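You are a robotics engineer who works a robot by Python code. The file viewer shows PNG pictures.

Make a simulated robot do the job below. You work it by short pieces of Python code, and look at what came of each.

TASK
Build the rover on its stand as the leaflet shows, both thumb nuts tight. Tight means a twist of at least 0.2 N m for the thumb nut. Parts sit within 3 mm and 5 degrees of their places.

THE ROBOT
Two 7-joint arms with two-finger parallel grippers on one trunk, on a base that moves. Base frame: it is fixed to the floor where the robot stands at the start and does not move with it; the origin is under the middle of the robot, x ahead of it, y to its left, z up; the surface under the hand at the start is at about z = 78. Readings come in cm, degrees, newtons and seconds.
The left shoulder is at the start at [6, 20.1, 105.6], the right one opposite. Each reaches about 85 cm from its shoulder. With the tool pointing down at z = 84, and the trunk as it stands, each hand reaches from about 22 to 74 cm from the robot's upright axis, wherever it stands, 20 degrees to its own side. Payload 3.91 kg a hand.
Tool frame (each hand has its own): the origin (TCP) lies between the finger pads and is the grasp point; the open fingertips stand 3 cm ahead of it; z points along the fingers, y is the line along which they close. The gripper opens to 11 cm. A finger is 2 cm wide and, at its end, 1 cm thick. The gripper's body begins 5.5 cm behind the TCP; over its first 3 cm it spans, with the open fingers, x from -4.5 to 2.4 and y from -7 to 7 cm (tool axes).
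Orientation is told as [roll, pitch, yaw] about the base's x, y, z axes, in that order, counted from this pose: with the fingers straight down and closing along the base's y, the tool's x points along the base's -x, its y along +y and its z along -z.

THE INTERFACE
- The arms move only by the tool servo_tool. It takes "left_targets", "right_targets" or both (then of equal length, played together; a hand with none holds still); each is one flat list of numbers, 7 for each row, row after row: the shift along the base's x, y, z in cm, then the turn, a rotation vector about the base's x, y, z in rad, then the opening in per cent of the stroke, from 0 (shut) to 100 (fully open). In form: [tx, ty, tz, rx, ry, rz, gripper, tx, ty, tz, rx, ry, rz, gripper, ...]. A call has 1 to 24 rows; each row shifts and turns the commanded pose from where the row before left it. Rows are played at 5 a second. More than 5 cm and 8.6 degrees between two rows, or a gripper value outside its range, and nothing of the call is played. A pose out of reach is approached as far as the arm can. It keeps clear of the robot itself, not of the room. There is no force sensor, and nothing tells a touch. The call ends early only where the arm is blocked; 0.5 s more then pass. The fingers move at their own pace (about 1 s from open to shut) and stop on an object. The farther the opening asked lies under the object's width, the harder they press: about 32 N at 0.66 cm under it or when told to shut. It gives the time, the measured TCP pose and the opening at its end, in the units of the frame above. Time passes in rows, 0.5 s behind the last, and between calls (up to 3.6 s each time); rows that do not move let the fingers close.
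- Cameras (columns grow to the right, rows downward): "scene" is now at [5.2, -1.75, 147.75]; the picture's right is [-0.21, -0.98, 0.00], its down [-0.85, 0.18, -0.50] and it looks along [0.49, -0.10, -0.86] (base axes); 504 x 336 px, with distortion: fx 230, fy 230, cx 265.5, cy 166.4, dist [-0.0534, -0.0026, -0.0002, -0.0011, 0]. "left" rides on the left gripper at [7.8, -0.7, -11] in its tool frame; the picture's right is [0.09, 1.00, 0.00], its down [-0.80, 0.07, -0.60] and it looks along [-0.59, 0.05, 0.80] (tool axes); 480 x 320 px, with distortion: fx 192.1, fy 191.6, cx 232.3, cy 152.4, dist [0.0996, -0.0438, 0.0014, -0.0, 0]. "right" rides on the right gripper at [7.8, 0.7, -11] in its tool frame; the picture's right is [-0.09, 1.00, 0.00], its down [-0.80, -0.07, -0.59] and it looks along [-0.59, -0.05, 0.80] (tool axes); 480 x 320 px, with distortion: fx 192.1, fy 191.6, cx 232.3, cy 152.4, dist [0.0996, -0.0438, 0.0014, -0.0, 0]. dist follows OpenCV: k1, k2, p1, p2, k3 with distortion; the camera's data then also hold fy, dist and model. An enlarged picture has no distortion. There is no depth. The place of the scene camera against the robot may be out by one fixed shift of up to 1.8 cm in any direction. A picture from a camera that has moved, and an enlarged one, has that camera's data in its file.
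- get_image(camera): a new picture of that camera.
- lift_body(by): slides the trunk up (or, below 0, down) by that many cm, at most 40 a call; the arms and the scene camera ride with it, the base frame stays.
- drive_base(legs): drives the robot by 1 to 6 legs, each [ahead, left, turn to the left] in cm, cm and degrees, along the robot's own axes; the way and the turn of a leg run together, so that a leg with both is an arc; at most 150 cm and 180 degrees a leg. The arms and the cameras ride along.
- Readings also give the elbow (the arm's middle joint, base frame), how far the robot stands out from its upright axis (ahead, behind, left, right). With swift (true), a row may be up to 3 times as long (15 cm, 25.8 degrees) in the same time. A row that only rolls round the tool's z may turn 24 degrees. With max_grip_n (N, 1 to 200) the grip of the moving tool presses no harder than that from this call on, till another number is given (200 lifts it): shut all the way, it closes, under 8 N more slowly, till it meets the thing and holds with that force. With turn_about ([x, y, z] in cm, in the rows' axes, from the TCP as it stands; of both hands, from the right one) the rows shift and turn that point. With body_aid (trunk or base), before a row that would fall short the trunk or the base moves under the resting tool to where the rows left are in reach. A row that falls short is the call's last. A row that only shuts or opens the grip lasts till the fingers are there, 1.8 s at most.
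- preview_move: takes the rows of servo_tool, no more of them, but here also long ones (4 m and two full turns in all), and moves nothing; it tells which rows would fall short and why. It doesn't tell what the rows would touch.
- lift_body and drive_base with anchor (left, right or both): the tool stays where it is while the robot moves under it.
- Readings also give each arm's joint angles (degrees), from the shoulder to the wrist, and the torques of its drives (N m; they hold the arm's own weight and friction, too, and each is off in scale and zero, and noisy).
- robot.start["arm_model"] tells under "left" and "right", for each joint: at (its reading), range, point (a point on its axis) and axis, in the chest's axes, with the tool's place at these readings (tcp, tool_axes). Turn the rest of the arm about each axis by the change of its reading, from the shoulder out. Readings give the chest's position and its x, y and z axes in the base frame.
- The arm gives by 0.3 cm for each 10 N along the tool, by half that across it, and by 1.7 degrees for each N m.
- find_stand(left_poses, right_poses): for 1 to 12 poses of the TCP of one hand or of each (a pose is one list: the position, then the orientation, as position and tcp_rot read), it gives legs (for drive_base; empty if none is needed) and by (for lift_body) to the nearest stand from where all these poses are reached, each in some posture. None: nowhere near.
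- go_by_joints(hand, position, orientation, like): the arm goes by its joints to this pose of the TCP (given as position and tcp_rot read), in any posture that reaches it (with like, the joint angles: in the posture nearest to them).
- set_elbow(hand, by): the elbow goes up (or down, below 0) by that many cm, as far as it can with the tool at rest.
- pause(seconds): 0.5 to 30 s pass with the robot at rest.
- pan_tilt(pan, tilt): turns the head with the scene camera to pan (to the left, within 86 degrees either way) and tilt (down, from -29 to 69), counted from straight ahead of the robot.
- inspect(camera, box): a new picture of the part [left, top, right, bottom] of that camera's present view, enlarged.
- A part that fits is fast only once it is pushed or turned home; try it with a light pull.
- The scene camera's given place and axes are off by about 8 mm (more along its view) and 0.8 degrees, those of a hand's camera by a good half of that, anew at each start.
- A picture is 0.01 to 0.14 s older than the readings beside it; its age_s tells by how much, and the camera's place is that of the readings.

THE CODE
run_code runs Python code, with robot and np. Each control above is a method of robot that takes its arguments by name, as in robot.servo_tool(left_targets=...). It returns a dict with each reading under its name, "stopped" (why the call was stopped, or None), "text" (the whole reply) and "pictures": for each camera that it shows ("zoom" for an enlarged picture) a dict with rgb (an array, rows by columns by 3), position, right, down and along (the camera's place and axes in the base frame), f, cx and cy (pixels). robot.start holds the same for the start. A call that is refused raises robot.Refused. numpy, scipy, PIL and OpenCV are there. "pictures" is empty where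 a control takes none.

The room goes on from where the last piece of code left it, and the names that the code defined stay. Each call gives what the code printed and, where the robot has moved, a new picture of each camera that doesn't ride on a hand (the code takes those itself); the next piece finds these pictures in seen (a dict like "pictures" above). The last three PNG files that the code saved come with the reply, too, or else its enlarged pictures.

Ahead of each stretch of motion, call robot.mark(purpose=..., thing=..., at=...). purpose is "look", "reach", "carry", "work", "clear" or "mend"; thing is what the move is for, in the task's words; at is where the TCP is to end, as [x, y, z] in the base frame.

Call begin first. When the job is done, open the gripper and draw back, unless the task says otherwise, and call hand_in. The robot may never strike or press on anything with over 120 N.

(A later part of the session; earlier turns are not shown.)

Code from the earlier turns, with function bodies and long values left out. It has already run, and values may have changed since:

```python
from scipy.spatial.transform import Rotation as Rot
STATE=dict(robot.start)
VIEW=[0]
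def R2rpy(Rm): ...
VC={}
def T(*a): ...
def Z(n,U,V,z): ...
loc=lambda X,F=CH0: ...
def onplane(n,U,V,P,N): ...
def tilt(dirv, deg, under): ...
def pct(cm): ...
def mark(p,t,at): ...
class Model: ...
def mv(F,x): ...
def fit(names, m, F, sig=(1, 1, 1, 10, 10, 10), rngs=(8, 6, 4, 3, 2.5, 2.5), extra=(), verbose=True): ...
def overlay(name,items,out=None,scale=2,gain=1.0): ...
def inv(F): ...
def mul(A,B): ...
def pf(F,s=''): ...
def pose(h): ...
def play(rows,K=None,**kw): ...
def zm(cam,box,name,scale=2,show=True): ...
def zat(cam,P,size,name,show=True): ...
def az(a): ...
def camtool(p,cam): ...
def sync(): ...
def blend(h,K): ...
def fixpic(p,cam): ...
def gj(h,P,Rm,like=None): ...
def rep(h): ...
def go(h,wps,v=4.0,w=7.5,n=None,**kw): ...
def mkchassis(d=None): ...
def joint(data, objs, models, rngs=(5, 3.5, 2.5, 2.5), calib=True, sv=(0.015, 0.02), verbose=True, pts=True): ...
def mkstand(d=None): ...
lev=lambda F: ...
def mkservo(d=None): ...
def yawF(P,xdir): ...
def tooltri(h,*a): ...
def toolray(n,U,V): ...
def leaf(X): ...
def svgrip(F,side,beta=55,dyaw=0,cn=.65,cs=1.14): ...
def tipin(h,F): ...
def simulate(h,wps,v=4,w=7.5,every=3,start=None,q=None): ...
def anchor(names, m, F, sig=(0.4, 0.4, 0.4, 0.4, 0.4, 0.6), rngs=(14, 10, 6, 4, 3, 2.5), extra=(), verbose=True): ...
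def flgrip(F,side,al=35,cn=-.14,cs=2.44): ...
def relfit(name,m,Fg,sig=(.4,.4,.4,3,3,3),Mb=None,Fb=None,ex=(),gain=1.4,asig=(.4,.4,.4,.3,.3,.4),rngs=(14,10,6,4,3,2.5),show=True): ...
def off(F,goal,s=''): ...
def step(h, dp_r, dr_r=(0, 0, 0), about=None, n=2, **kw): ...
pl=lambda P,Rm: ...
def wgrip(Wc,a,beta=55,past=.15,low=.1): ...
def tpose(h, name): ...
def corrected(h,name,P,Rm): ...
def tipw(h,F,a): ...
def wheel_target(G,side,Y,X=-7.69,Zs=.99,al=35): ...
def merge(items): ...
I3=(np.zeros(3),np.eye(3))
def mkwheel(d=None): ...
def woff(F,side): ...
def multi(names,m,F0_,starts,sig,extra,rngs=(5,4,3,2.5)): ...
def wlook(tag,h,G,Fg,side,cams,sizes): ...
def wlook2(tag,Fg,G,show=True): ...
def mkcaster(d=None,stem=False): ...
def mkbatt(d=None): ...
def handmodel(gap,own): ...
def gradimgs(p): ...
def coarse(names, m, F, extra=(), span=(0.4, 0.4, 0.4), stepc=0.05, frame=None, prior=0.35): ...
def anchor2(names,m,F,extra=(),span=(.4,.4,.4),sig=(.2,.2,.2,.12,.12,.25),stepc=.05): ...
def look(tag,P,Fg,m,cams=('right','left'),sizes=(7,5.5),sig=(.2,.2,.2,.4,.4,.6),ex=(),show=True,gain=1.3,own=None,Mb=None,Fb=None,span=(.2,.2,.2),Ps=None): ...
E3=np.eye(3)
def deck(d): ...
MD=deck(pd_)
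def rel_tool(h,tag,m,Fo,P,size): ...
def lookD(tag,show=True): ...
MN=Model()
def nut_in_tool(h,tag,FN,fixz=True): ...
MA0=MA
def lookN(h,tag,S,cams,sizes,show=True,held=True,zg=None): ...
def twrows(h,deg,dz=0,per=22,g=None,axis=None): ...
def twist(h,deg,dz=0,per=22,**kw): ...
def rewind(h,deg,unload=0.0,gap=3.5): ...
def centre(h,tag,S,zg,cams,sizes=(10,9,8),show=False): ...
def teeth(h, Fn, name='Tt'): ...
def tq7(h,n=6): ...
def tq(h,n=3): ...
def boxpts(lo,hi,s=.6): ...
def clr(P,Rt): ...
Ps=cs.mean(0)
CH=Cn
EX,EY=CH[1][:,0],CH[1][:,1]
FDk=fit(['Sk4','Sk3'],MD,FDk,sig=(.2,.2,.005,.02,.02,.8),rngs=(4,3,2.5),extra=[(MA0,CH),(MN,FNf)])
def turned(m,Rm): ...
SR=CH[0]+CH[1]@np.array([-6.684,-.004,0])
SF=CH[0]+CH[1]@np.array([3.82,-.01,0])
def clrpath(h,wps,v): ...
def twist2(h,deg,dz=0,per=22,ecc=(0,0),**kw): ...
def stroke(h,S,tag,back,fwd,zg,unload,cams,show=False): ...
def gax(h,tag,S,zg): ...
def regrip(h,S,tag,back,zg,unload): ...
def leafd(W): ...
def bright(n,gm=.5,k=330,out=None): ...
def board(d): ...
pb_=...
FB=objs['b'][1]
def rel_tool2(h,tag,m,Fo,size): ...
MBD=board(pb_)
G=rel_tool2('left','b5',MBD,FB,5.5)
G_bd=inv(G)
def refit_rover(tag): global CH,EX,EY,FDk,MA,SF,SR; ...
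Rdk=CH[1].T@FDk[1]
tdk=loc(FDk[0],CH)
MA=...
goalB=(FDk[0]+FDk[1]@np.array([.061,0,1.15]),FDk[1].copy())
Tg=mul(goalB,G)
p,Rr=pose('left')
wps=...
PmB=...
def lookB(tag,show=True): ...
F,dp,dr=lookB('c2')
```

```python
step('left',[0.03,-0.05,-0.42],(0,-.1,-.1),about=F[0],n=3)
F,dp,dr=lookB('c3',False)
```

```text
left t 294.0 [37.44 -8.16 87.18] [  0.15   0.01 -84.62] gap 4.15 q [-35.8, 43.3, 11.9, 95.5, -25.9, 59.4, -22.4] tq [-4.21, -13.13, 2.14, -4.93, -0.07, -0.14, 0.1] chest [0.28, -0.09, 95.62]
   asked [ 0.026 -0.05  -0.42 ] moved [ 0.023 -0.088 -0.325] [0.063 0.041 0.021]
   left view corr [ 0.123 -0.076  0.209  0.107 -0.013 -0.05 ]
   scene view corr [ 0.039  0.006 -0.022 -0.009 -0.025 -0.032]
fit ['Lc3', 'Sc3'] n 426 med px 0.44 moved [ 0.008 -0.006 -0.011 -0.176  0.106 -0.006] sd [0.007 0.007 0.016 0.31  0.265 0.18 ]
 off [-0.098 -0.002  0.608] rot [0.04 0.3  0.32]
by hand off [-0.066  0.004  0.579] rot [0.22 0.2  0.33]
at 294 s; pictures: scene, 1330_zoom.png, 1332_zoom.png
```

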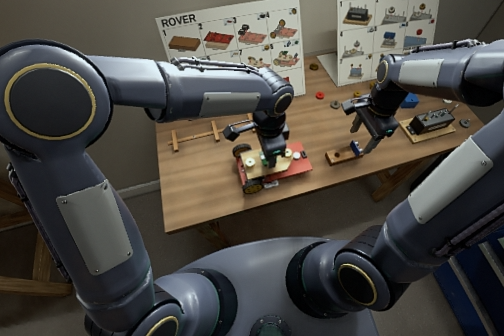

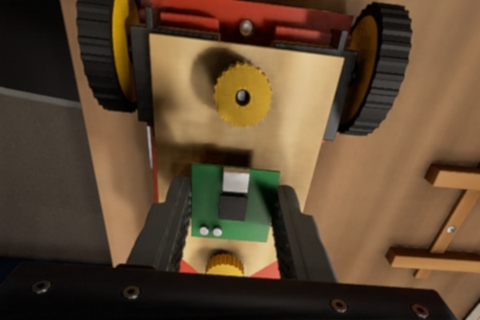

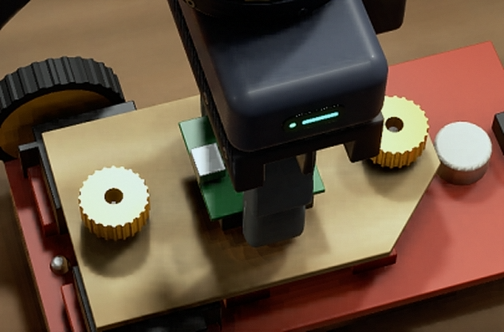

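```python
step('left',[0.07,0,-0.35],n=3)
F,dp,dr=lookB('c4',False)
```

```text
left t 294.8 [37.53 -8.34 86.98] [  0.1   -0.26 -84.65] gap 4.15 q [-35.8, 43.4, 11.8, 95.5, -26.0, 59.1, -22.3] tq [-3.17, -11.56, 1.56, -4.51, -0.05, 0.06, 0.05] chest [0.26, -0.09, 95.63]
   asked [ 0.07 -0.   -0.35] moved [ 0.19   0.074 -0.204] [-0.048 -0.265 -0.032]
   left view corr [ 0.036 -0.109  0.127  0.262  0.022  0.021]
   scene view corr [ 0.036 -0.003 -0.013 -0.01  -0.033 -0.037]
fit ['Lc4', 'Sc4'] n 444 med px 0.44 moved [-0.018 -0.011  0.007 -0.213  0.114 -0.204] sd [0.007 0.007 0.016 0.306 0.267 0.185]
 off [ 0.011 -0.019  0.407] rot [0.01 0.21 0.05]
by hand off [ 0.028 -0.008  0.4  ] rot [0.22 0.09 0.26]
at 295 s; pictures: scene, 1337_zoom.png, 1339_zoom.png
```

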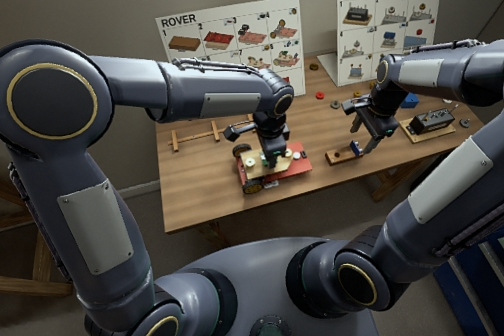

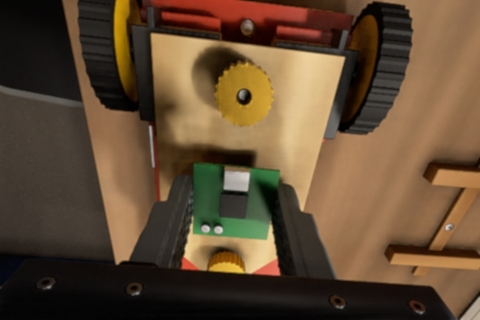

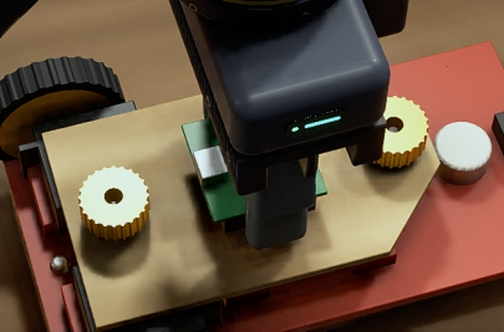

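```python
mark('work','controller board',Tg[0])
step('left',[0,0,-0.6],n=4)
F,dp,dr=lookB('c5',True)
```

```text
left t 295.9 [37.46 -8.28 86.49] [  0.04  -0.06 -84.64] gap 4.15 q [-35.7, 44.1, 11.7, 95.6, -26.1, 58.6, -22.2] tq [-2.26, -10.41, 0.85, -4.67, -0.4, -0.22, 0.05] chest [0.24, -0.09, 95.63]
   asked [-0.   0.  -0.6] moved [-0.062 -0.059 -0.488] [-0.068  0.198  0.015]
   left view corr [ 0.121 -0.041  0.244  0.23   0.041 -0.093]
   scene view corr [ 0.033 -0.012  0.004 -0.009  0.004  0.005]
fit ['Lc5', 'Sc5'] n 410 med px 0.48 moved [-0.031 -0.015  0.024 -0.238  0.188 -0.305] sd [0.008 0.008 0.017 0.314 0.274 0.189]
 off [ 0.052  0.013 -0.112] rot [-0.13  0.44  0.07]
by hand off [ 0.083  0.029 -0.137] rot [0.11 0.25 0.38]
at 296 s; pictures: scene, Lc5.png, Sc5.png
```

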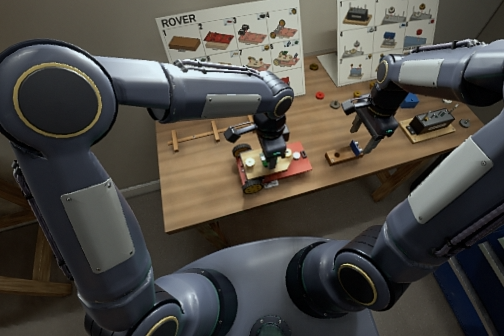

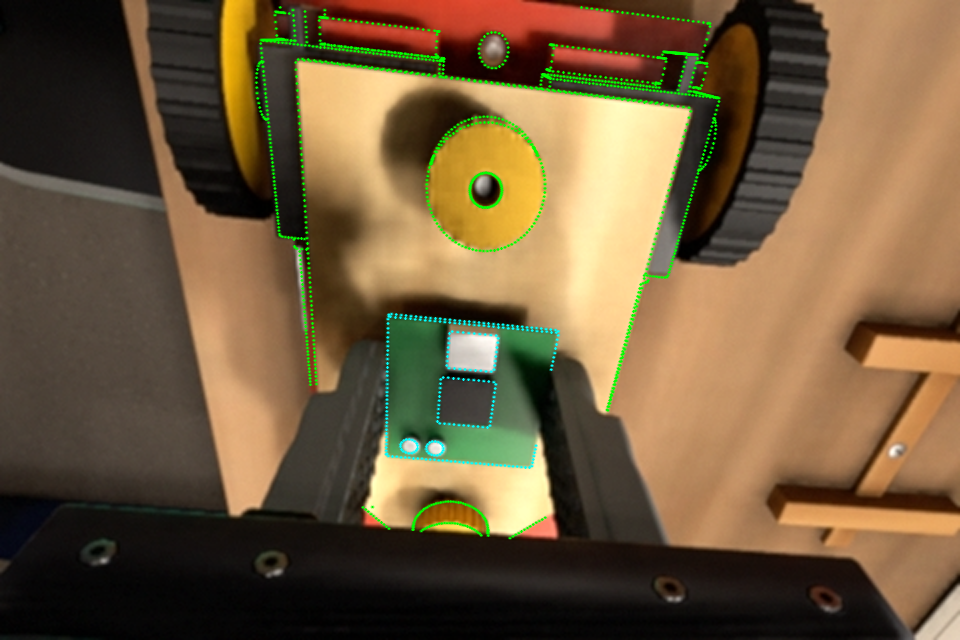

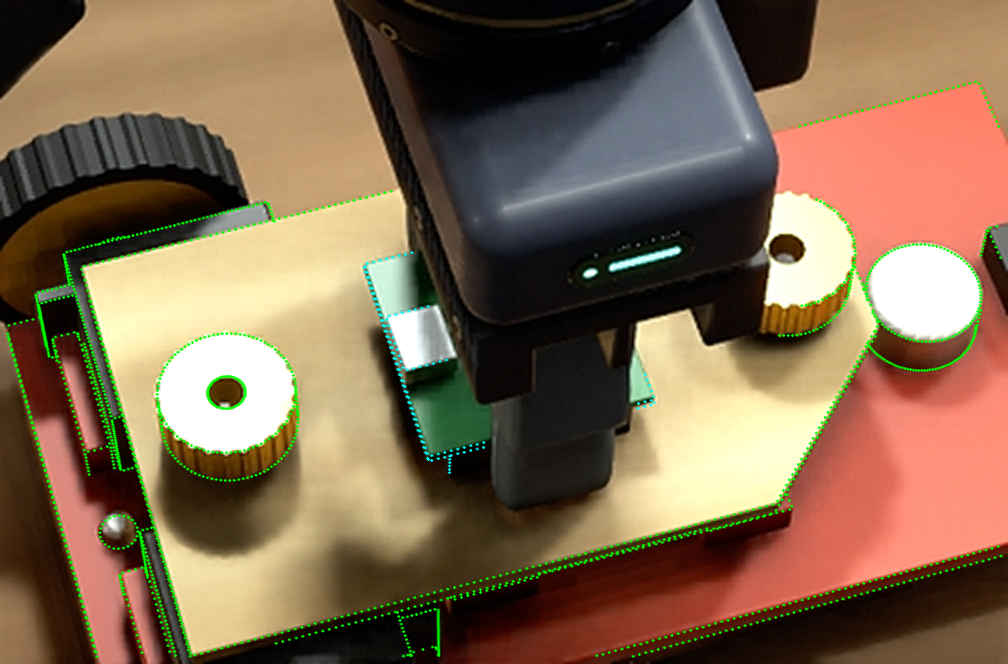

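```python
step('left',[0,0,-0.3],n=2)
F,dp,dr=lookB('c6',False)
zat('scene',F[0]-[0,0,.5],4,'Sc7',show=False);bright('Sc7',.6,300)
```

```text
left t 296.5 [37.46 -8.28 86.48] [  0.08  -0.09 -84.63] gap 4.15 q [-35.7, 44.1, 11.7, 95.5, -26.2, 58.5, -22.2] tq [-2.47, -7.21, 0.21, -2.48, -0.24, -0.33, 0.1] chest [0.17, -0.06, 95.74]
   asked [-0.   0.  -0.3] moved [-0.006  0.001 -0.006] [ 0.046 -0.027  0.008]
   left view corr [ 0.117 -0.033  0.246  0.239  0.035 -0.07 ]
   scene view corr [ 0.038 -0.058  0.013 -0.031  0.001 -0.   ]
fit ['Lc6', 'Sc6'] n 413 med px 0.43 moved [-0.    -0.012  0.003 -0.262  0.225 -0.158] sd [0.008 0.008 0.017 0.315 0.274 0.189]
 off [ 0.043  0.015 -0.097] rot [-0.1   0.46  0.21]
by hand off [ 0.083  0.027 -0.141] rot [0.16 0.24 0.36]
at 297 s; pictures: scene, Sc7g.png
```

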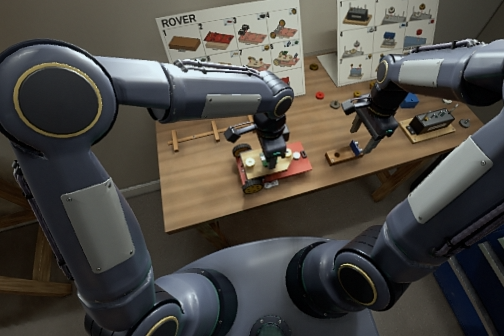

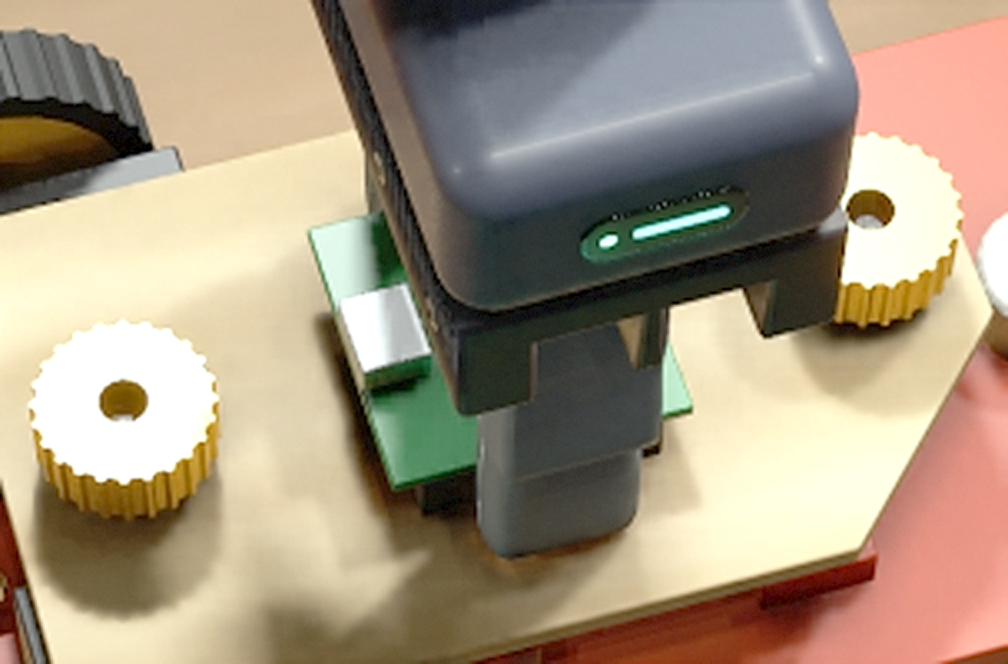

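```python
mark('clear','controller board',[39,10,91.5])
play({'left':np.array([np.r_[0,0,.3,0,0,0,0],np.r_[0,0,.25,0,0,0,0],np.r_[np.zeros(6),pct(5.3)]])});rep('left')
p,Rr=pose('left');Rw=tilt(az(-90),30,True)
go('left',[(p+[0,0,2.2],Rr,5.5),(p+[0,3,4.2],tilt(az(-86),6,True),7),([38.5,4,91.5],tilt(az(-89),22,True),9),([39,9.5,91],Rw,9.8)],v=3.0)
zat('left',goalB[0],6,'Lc8');zat('scene',goalB[0],5,'Sc8')
zat('right',Ps-[0,0,1],4.5,'Rs2');zat('scene',Ps-[0,0,1],5,'Ss2',show=False)
```

```text
!! deviation left [ 0.026  0.147 -0.603]
left t 297.6 [37.57 -8.13 86.41] [  0.01  -0.16 -84.57] gap 5.32 q [-35.6, 44.0, 11.7, 95.8, -26.1, 58.3, -22.2] tq [-3.91, -13.29, 2.01, -4.54, 0.01, -0.15, 0.05] chest [0.22, -0.07, 95.71]
left t 301.3 [38.96  9.46 90.76] [  0.25 -30.29 -90.11] gap 9.72 q [12.3, 17.7, 24.0, 114.6, 4.0, 47.1, -82.2] tq [-2.96, -10.45, 2.7, -4.9, 0.54, -0.15, 0.01] chest [0.15, -0.0, 95.65]
   err [0.036 0.043 0.241] [ 0.291  0.216 -0.013]
at 301 s; pictures: scene, Lc8.png, Sc8.png, Rs2.png
```

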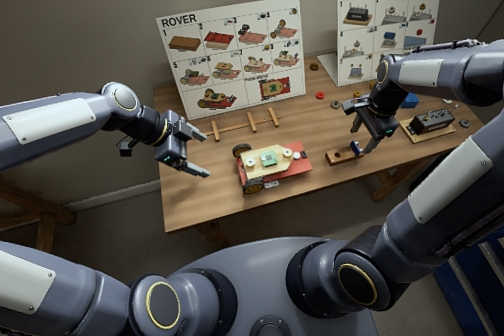

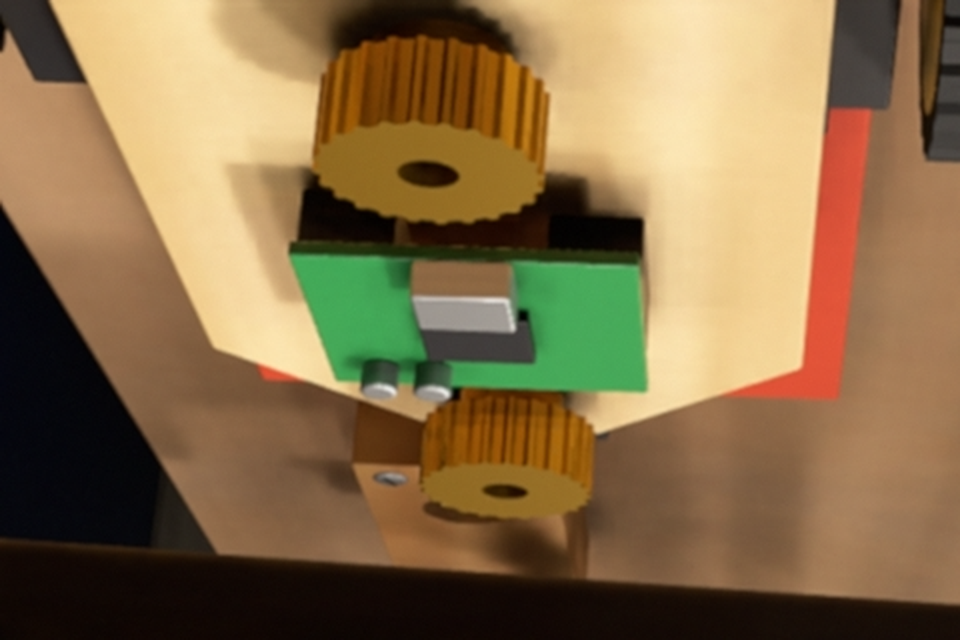

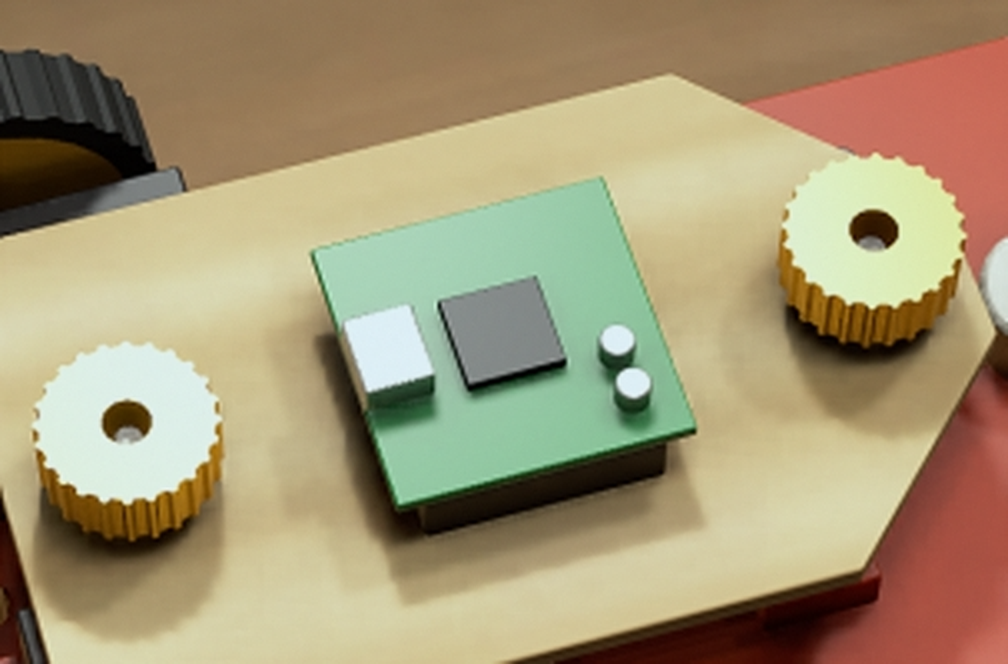

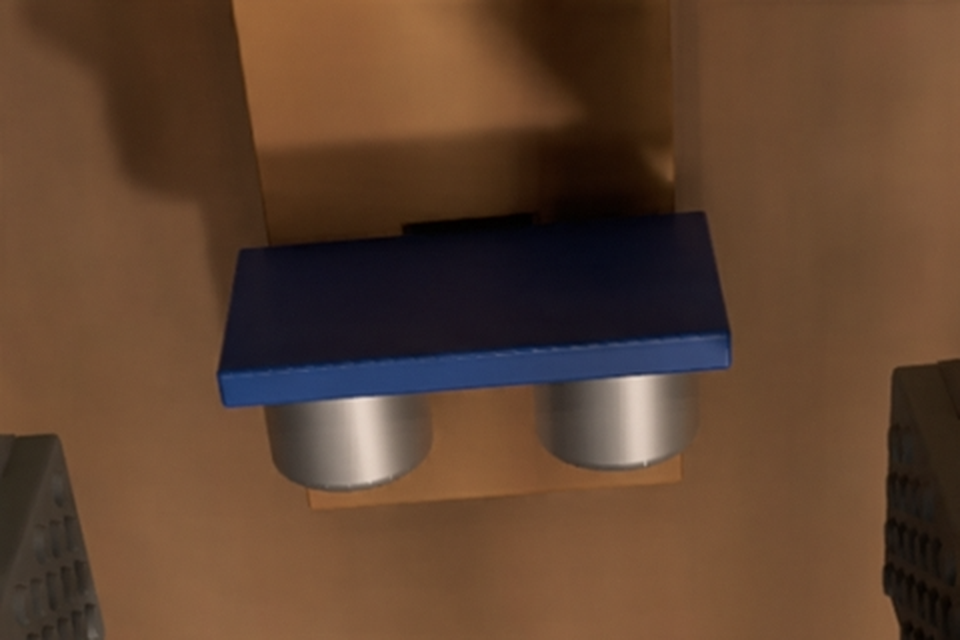

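```python
for n in('Lc8','Sc8'): anchor2([n],MA,CH,extra=[(MBD,(goalB[0]-[0,0,.1],goalB[1]))])
Fbd=fit(['Lc8','Sc8'],MBD,(goalB[0]-[0,0,.1],goalB[1]),sig=(.2,.2,.2,.5,.5,.5),rngs=(4,3,2.5),extra=[(MA,CH)]);off(Fbd,goalB)
print('socket bottom corner vs deck',loc(T(('Lc8',304,189),('Sc8',425,534))[0],FDk))
A=[T(('Rs1',287,360),('Ss1',560,471)),T(('Rs1',668,331),('Ss1',416,222)),T(('Rs1',290,386),('Ss1',580,465)),T(('Rs1',669,356),('Ss1',434,218)),T(('Rs1',302,268),('Ss1',498,556)),T(('Rs1',650,241),('Ss1',353,315))]
for a in A: print(a)
tp=np.array([a[0] for a in A]);w=tp[1]+tp[3]-tp[0]-tp[2]
FS=yawF(tp[:4].mean(0),[w[1],-w[0]]);pf(FS)
print([loc(t,FS).round(2) for t in tp])
for U,V in((425,249),(525,242)): print('slot',loc(Z('Rs1',U,V,80.0),FS))
for U,V in((380,365),(419,433)): print('slot',loc(Z('Ss0',U,V,80.0),FS))
bright('Rs2',.5,380);bright('Ss2',.5,330)
```

```text
fit ['Lc8', 'Sc8'] n 663 med px 0.48 moved [ 0.058  0.016  0.033 -0.164 -0.357  0.375] sd [0.004 0.003 0.004 0.136 0.108 0.1  ]
 off [ 0.058  0.015 -0.067] rot [-0.17 -0.36  0.38]
socket bottom corner vs deck [-1.574 -2.065  0.056]
(array([ 35.3  , -34.628,  82.341]), [0.029, 0.029])
(array([ 39.862, -34.192,  82.424]), [0.0, 0.0])
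(array([ 35.321, -34.945,  82.379]), [0.04, 0.04])
(array([ 39.913, -34.533,  82.369]), [0.012, 0.012])
(array([ 35.277, -34.466,  80.059]), [0.009, 0.009])
(array([ 39.869, -34.031,  80.025]), [0.018, 0.018])
 [ 37.599 -34.574  82.378] [  0.     0.   -84.71]
[array([-0.16, -2.29, -0.04]), array([-0.17,  2.29,  0.05]), array([ 0.16, -2.3 ,  0.  ]), array([ 0.17,  2.31, -0.01]), array([-0.32, -2.3 , -2.32]), array([-0.33,  2.31, -2.35])]
slot [-0.437 -0.652 -2.378]
slot [-0.425  0.668 -2.378]
slot [-0.443  0.816 -2.378]
slot [-0.444 -0.474 -2.378]
at 301 s; pictures: Rs2g.png, Ss2g.png
```

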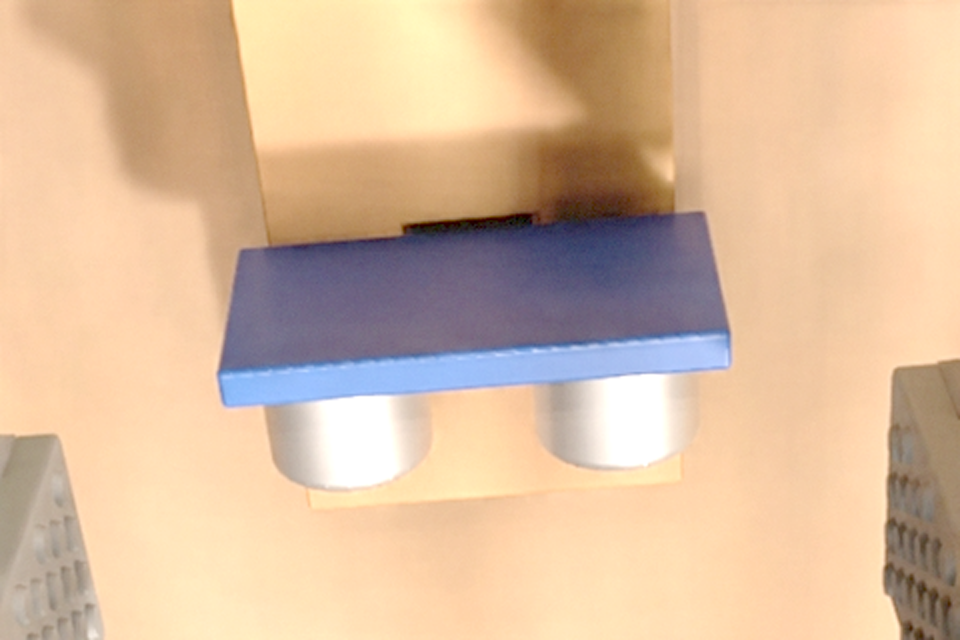

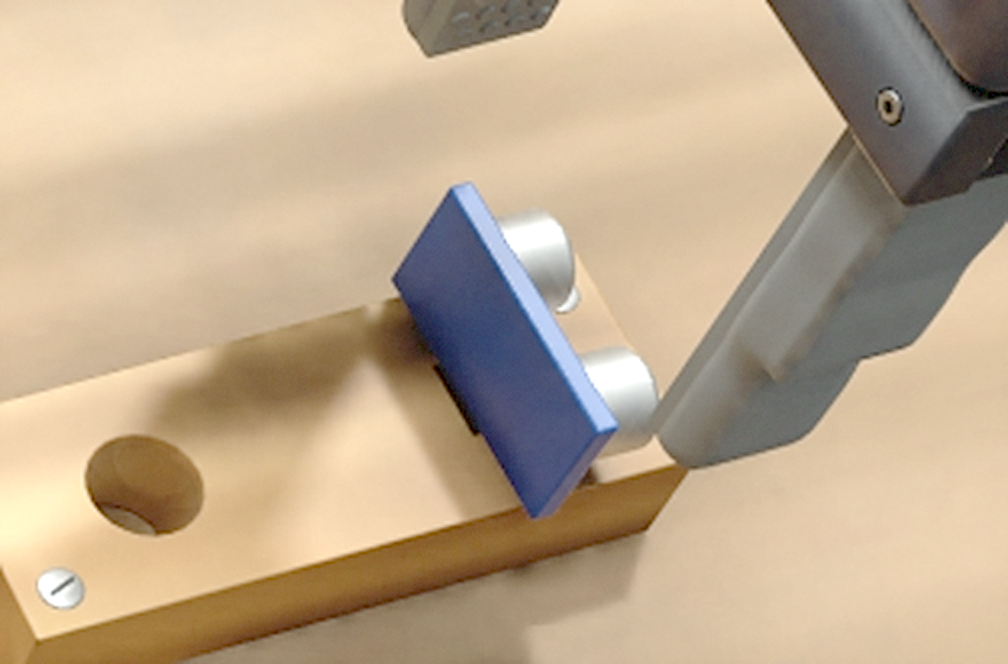

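```python
MA=merge([(MA,I3),(turned(MBD,CH[1].T@Fbd[1]),(loc(Fbd[0],CH),E3))])
def sensor(d):
    m=Model();m.box([-d['t'],-d['w'],0],[d['t'],d['w'],d['h']])
    for s in(1,-1): m.cyl([0,s*d['ey'],d['ez']],d['er'],d['t'],d['el'],ax=0,sil=True,ends=(1,))
    return m
ps_=dict(t=.163,w=2.3,h=2.335,ey=1.3,ez=1.2,er=.8,el=1.35)
Fs0=(FS[0]+FS[1]@np.array([-.16,0,-2.335]),FS[1]@Rot.from_euler('y',3.9,degrees=True).as_matrix())
objs={'s':['sensor',Fs0,(.1,.1,.1,.5,2,.7)]}
mods={'sensor':[sensor,ps_,dict(t=.01,w=.02,h=.05,ey=.08,ez=.15,er=.05,el=.15)]}
joint([('Rs1','s'),('Rs2','s'),('Ss1','s'),('Ss2','s'),('Ss0','s')],objs,mods,calib=False,sv=(.05,.05),rngs=(8,6,4,3,2.5))
FS=objs['s'][1];MSN=sensor(ps_)
for n in('Rs2','Ss2'): overlay(n,[(MSN,FS)],gain=1.5)
```

```text
right 132 s 245 med px 0.30 [-0.019 -0.031 -0.016  0.006 -0.007  0.001]
   right 177 s 244 med px 0.31 [-0.014  0.008  0.071 -0.015 -0.004  0.003]
   scene 132 s 256 med px 0.21 [ 0.005 -0.005 -0.009  0.006  0.005 -0.003]
   scene 177 s 250 med px 0.22 [ 0.007 -0.001 -0.012  0.     0.008 -0.004]
   scene 129 s 222 med px 0.34 [-0.019 -0.052  0.004  0.057 -0.023 -0.017]
s [ 37.553 -34.349  80.104] [  0.01   4.02 -84.42]
sensor {'t': 0.177, 'w': 2.298, 'h': 2.366, 'ey': 1.303, 'ez': 1.314, 'er': 0.8, 'el': 1.296}
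at 301 s; pictures: Rs2.png, Ss2.png
```

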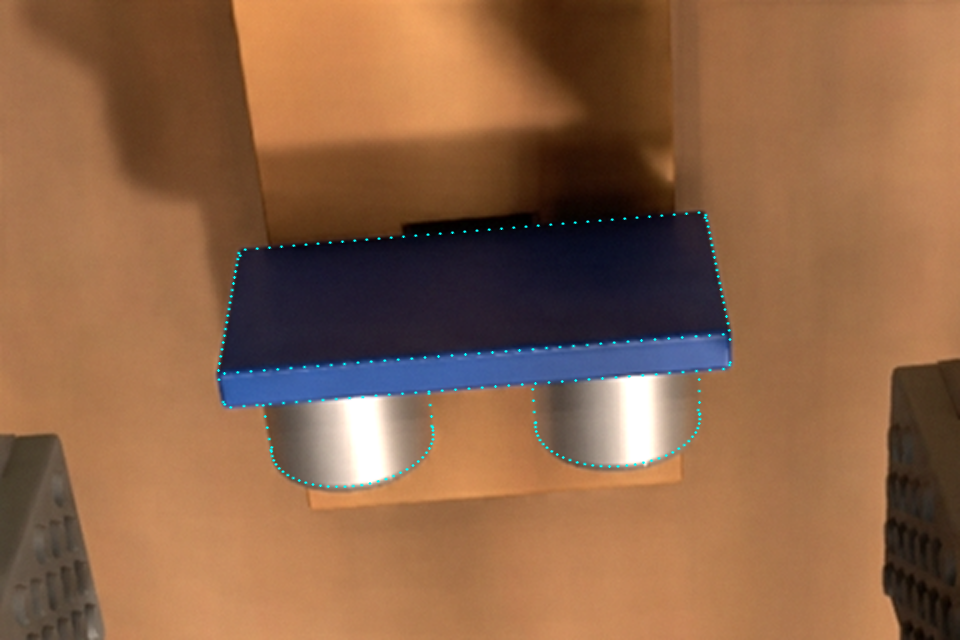

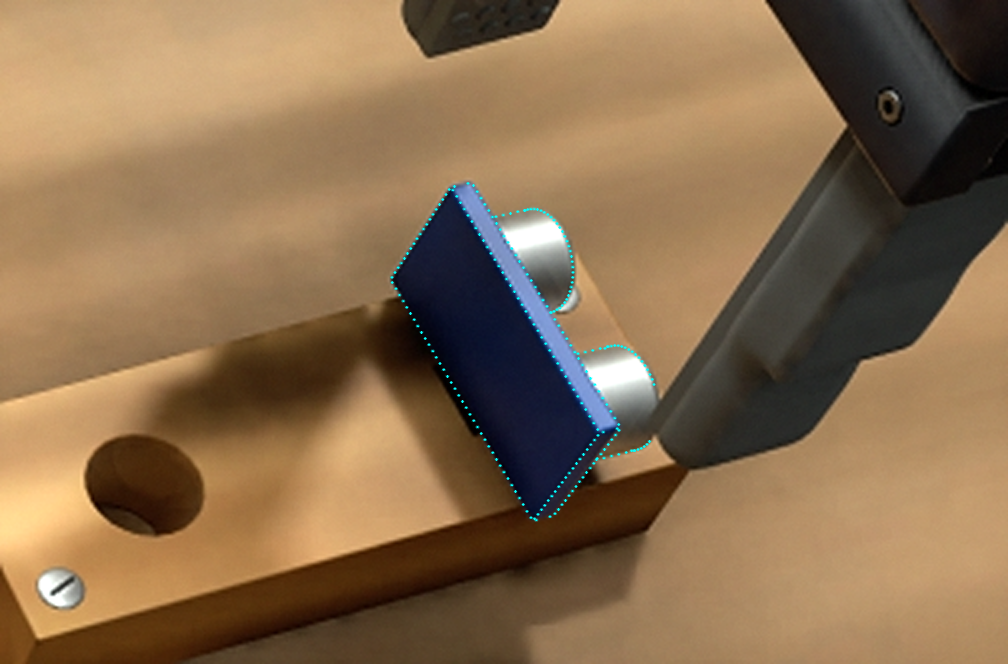

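```python
ps_.update(t=.165);MSN=sensor(ps_)
Tp=tpose('right','Rs2');d0=Tp[0]-pose('right')[0];print(d0)
Rg=FS[1]@np.diag([-1,1,-1.]);Pg=FS[0]+FS[1]@np.array([0,0,3.3]);print(R2rpy(Rg),Pg)
mark('reach','sensor',Pg)
go('right',[(Pg-d0+FS[1][:,2]*2.4,Rg,5.9),(Pg-d0+FS[1][:,2]*.1,Rg,5.7)],v=1.2)
def rel_tool3(h,tag,m,Fo,size):
    n=h[0].upper()+tag;zat(h,Fo[0]+[0,0,1],size,n,show=False);anchor2([n],m,Fo,sig=(.2,.2,.1,.05,.05,.25));overlay(n,[(m,Fo)],gain=1.6)
    G=mul(inv(Fo),tpose(h,n));print('tool in part frame',G[0].round(3),np.degrees(Rot.from_matrix(G[1]@np.diag([-1,1,-1.])).as_rotvec()).round(2),VC[h,VIEW[0]]);return G
G=rel_tool3('right','s3',MSN,FS,5)
```

```text
[-0.015 -0.052 -0.051]
[  0.013   4.022 -84.42 ] [ 37.574 -34.58   83.396]
right t 303.6 [ 37.7  -34.34  83.39] [ -0.05   3.79 -84.49] gap 5.74 q [-12.3, 19.6, -39.0, 112.5, -4.0, 45.5, 62.8] tq [-3.96, -5.53, 0.75, -4.41, 0.05, 0.06, -0.05] chest [0.16, -0.0, 95.65]
   err [-0.111 -0.197  0.158] [ 0.233 -0.039  0.066]
tool in part frame [-0.149  0.148  3.213] [-0.06 -0.24  0.03] [-0.009  0.02   0.097 -0.016  0.059 -0.08 ]
at 304 s; pictures: scene, Rs3.png
```

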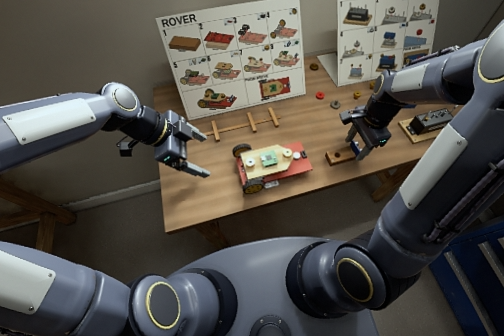

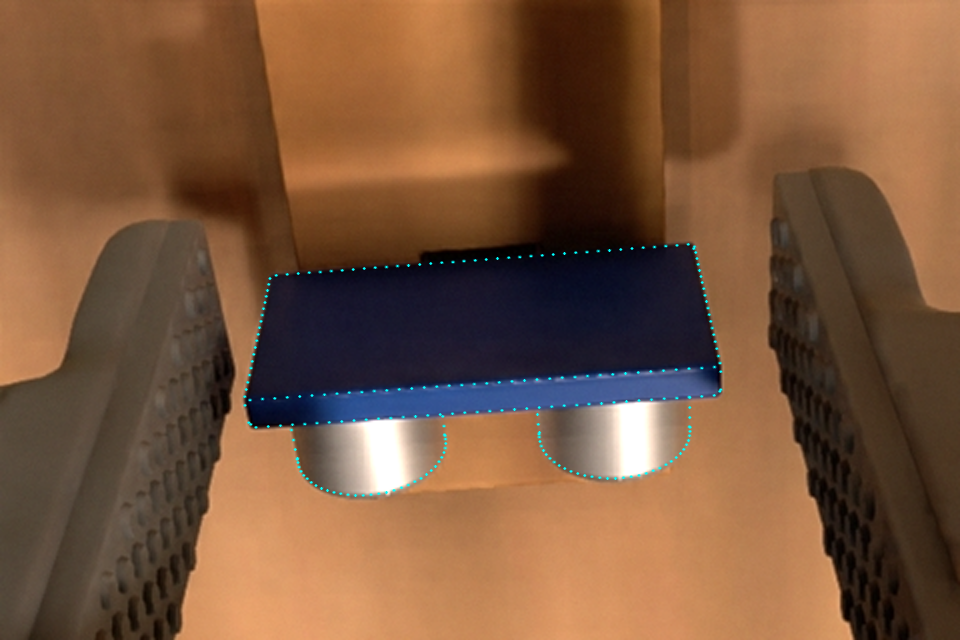

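```python
dpw=FS[1]@np.array([.12,-.13,0])
play({'right':np.array([np.r_[dpw,0,0,0,pct(5.2)],np.r_[np.zeros(6),0]])});rep('right')
G=rel_tool3('right','s4',MSN,FS,5);G_s=inv(G)
goalS=(CH[0]+CH[1]@np.array([9.137,0,1.0]),CH[1].copy());Tg=mul(goalS,G);print(Tg[0],R2rpy(Tg[1]))
if 4.3<STATE['right_finger_gap']<4.65:
    mark('carry','sensor',Tg[0])
    p,Rr=pose('right');go('right',[(p+FS[1][:,2]*2.2,Rr)],v=.7)
    Fs=mul(pose('right'),G_s)
    zat('right',Fs[0],4,'Rs5',show=False);zat('scene',Fs[0],4.5,'Ss5',show=False)
    bright('Rs5',.6,360);bright('Ss5',.6,330)
```

```text
right t 304.9 [ 37.54 -34.46  83.41] [ -0.04   3.81 -84.43] gap 4.47 q [-12.1, 19.3, -39.1, 112.5, -4.0, 45.7, 62.4] tq [-3.72, -4.7, 0.42, -3.87, 0.01, 0.22, -0.03] chest [0.15, 0.01, 95.65]
tool in part frame [0.042 0.026 3.255] [-0.05 -0.24  0.15] [ 0.04   0.09   0.13  -0.027  0.091 -0.128]
[ 38.549 -18.913  84.989] [ -0.047  -0.219 -84.563]
right t 306.4 [ 37.53 -34.71  85.61] [ -0.16   3.74 -84.53] gap 4.47 q [-14.2, 16.4, -39.9, 111.1, -6.0, 50.0, 64.2] tq [-4.03, -5.08, 1.09, -4.88, 0.05, 0.16, -0.03] chest [0.15, -0.0, 95.65]
   err [ 0.029  0.092 -0.005] [ 0.08  -0.117  0.093]
at 306 s; pictures: scene, Rs4.png, Rs5g.png, Ss5g.png
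```

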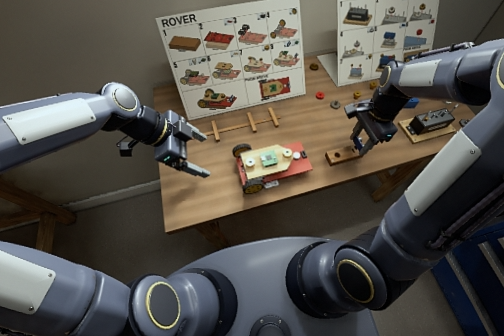

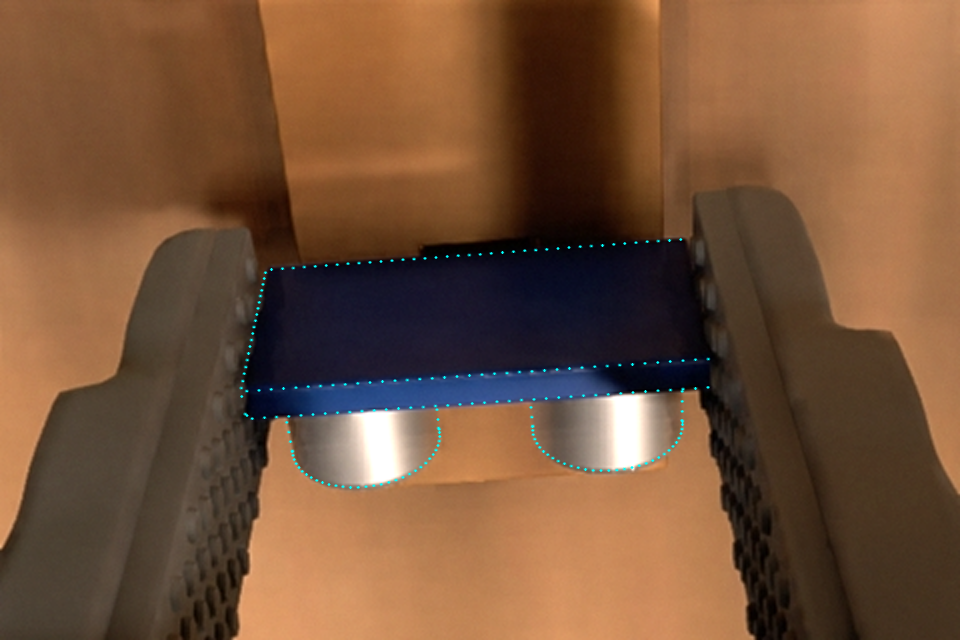

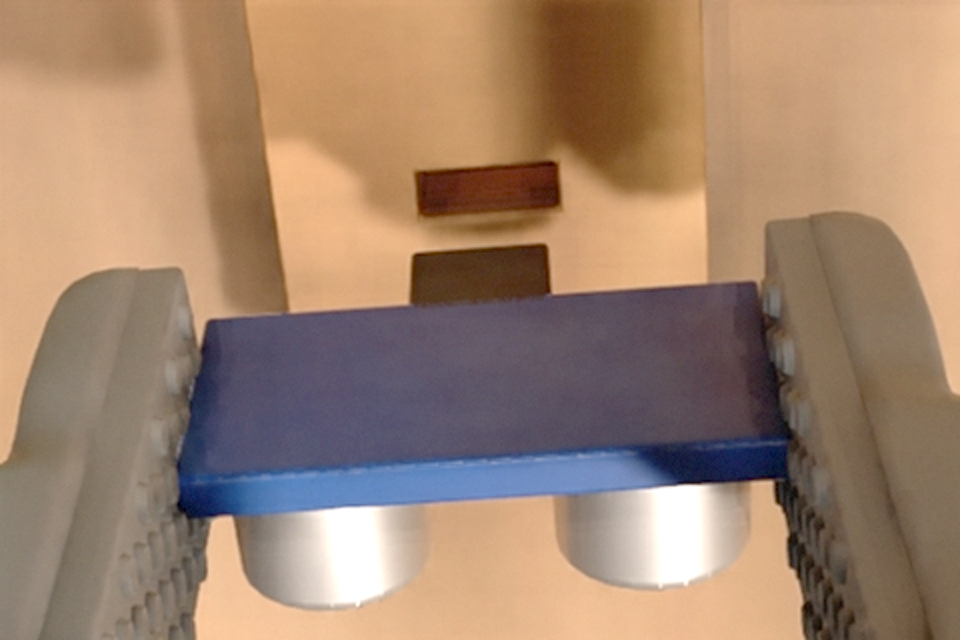

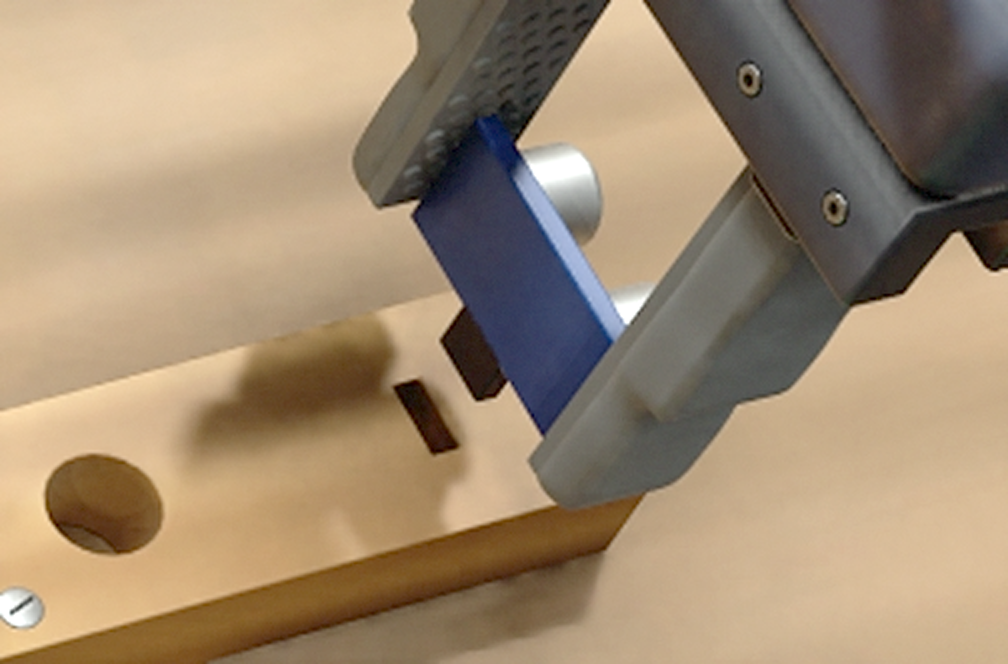

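```python
Fs=fit(['Rs5'],MSN,Fs,sig=(.1,.1,.05,.2,.4,.3),rngs=(4,3,2.5));anchor2(['Ss5'],MSN,Fs)
print('in hand now',mul(inv(Fs),pose('right'))[0],G[0])
for a in((('Rs5',414,254),('Ss5',476,400)),(('Rs5',546,244),('Ss5',440,343))): t=T(*a);print(loc(t[0],Fs),t[1])
for U,V in((414,254),(546,244)): print(loc(onplane('Rs5',U,V,Fs[0]-Fs[1][:,0]*.17,Fs[1][:,0]),Fs))
t=T(('Rs5',414,254),('Ss5',476,400))[0];print(loc(onplane('Ss5',495,397,t,Fs[1][:,1]),Fs))
def sensor2(d):
    m=sensor(d);m.box([-d['pt'],-d['pw'],-d['pl']],[d['pt'],d['pw'],0]);return m
ps_.update(pt=.17,pw=.58,pl=.9)
objs={'s':['sensor',Fs,(.1,.1,.1,.3,.5,.3)]};mods={'sensor':[sensor2,ps_,dict(pt=.01,pw=.03,pl=.1)]}
joint([('Rs5','s'),('Ss5','s')],objs,mods,calib=False,sv=(.03,.03),rngs=(6,4,3,2.5))
MSN=sensor2(ps_);Fs=objs['s'][1];G_s=mul(inv(tpose('right','Rs5')),Fs);print(inv(G_s)[0])
for n in('Rs5','Ss5'): overlay(n,[(MSN,Fs)],gain=1.6)
```

```text
fit ['Rs5'] n 216 med px 0.59 moved [-0.01   0.005 -0.007  0.103  0.575 -0.004] sd [0.014 0.005 0.021 0.168 0.145 0.142]
in hand now [0.019 0.027 3.262] [0.042 0.026 3.255]
[-0.171 -0.554 -0.86 ] [0.006, 0.006]
[-0.11   0.591 -0.982] [0.004, 0.004]
[-0.17  -0.553 -0.874]
[-0.17   0.593 -0.878]
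[ 0.181 -0.554 -0.9  ]
   right 180 s 254 med px 0.55 [-0.004  0.006  0.003 -0.005 -0.003 -0.001]
   scene 180 s 201 med px 0.28 [-0.008 -0.001  0.001  0.001 -0.012 -0.   ]
s [ 37.474 -34.447  82.35 ] [  0.2    4.6  -84.64]
sensor {'pt': 0.167, 'pw': 0.59, 'pl': 0.897}
[0.013 0.032 3.269]
at 306 s; pictures: Rs5.png, Ss5.png
```

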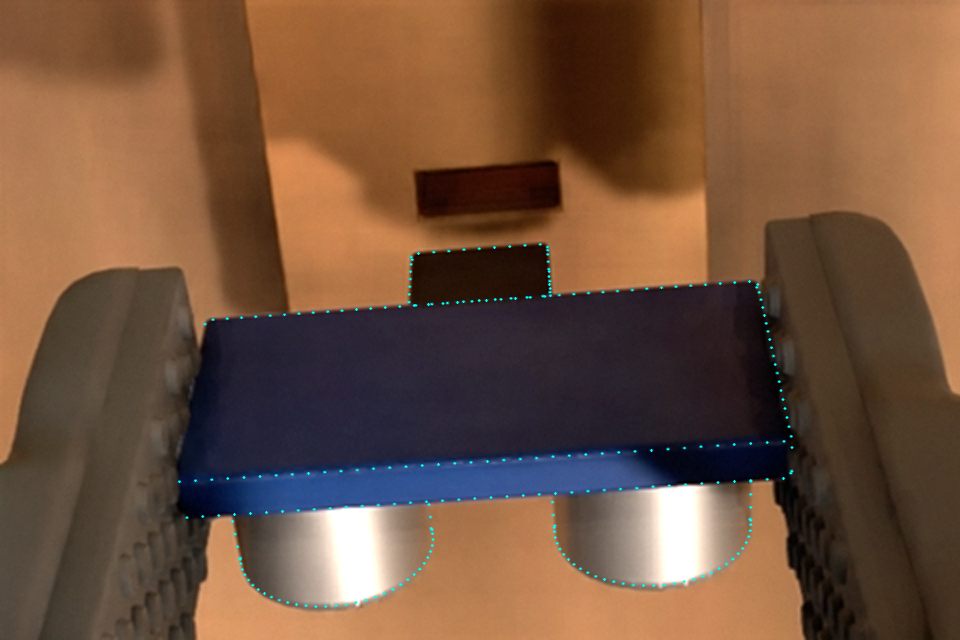

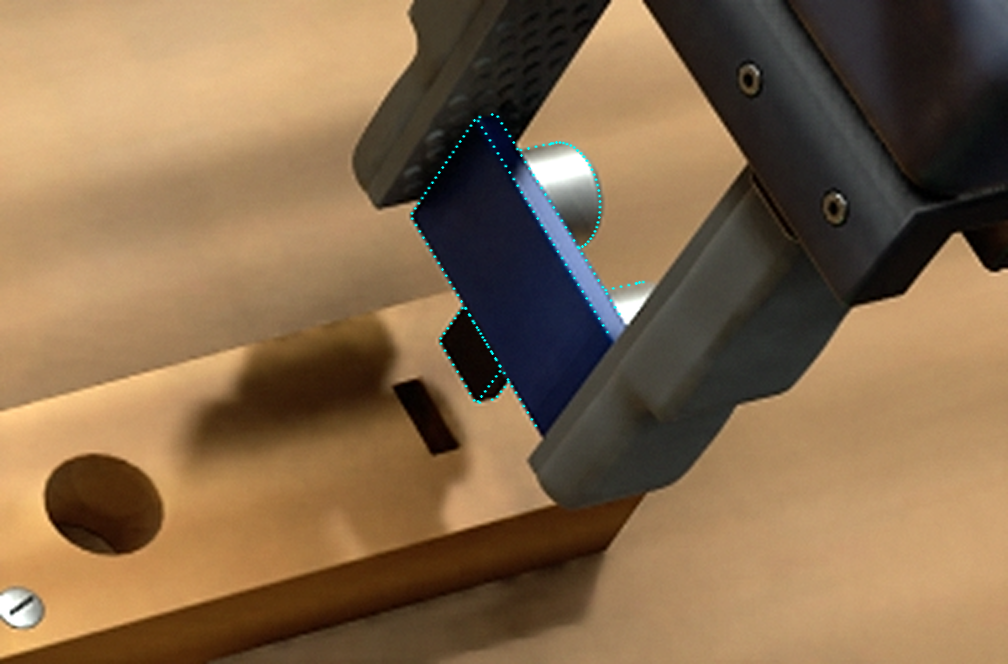

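```python
refit_rover('8')
goalS=(CH[0]+CH[1]@np.array([9.137,0,1.0]),CH[1].copy());Tg=mul(goalS,inv(G_s));print(Tg[0],R2rpy(Tg[1]))
mark('carry','sensor',Tg[0])
p,Rr=pose('right')
go('right',[(p+[.2,2.5,1.8],Rr),(Tg[0]+[-.2,-4,3.0],Tg[1]),(Tg[0]+[0,-.3,2.4],Tg[1]),(Tg[0]+[0,-.1,1.5],Tg[1])],v=2.4)
PmS=goalS[0].copy()
def lookS(tag,show=True):
    F=look(tag,PmS,mul(pose('right'),G_s),MSN,cams=('right','scene'),sizes=(8,7),own='right',Ps=[PmS-2*EX,PmS-1.5*EX],show=show);dp,dr=off(F,goalS)
    print('  plug tip',(CH[1].T@(F[0]-F[1][:,2]*.9-goalS[0])).round(3))
    Tl=tpose('right','R'+tag);Fh=mul(Tl,G_s);off(Fh,goalS,'by hand');return F,dp,dr
F,dp,dr=lookS('s6')
```

```text
fit ['Sr8'] n 1453 med px 0.32 moved [ 0.002 -0.016  0.012  0.004  0.009  0.073] sd [0.004 0.008 0.014 0.02  0.019 0.031]
 [37.678 -9.774 80.737] [  0.01   0.02 -84.71]
 [37.657 -9.727 80.749] [  0.01   0.03 -84.64]
fit ['Sq8', 'Sr8'] n 1122 med px 0.28 moved [-0.     0.005  0.001  0.012 -0.002 -0.032] sd [0.003 0.004 0.005 0.019 0.02  0.044]
deck [-1.567  0.036  2.511] [ 0.046 -0.007 -0.433]
[ 38.544 -18.836  85.015] [ -0.357  -0.836 -84.527]
right t 308.8 [ 38.67 -18.87  86.45] [ -0.28  -0.47 -84.63] gap 4.47 q [-37.5, 21.2, -33.8, 116.2, -11.8, 48.8, 98.0] tq [-3.57, -5.09, 1.27, -4.59, 0.03, 0.04, -0.1] chest [0.16, 0.03, 95.65]
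   err [-0.124 -0.062  0.067] [-0.371  0.041  0.097]
   right view corr [-0.183  0.081  0.05   0.045  0.122 -0.132]
   scene view corr [ 0.01  -0.021  0.002 -0.003  0.001 -0.011]
fit ['Rs6', 'Ss6'] n 374 med px 0.29 moved [-0.009 -0.004  0.015 -0.284 -0.008 -0.126] sd [0.009 0.006 0.016 0.271 0.156 0.223]
 off [ 0.089 -0.038  1.452] rot [-0.19  0.4  -0.04]
  plug tip [ 0.082 -0.041  0.552]
by hand off [ 0.097 -0.034  1.437] rot [0.1  0.41 0.08]
at 309 s; pictures: scene, Rs6.png, Ss6.png
```

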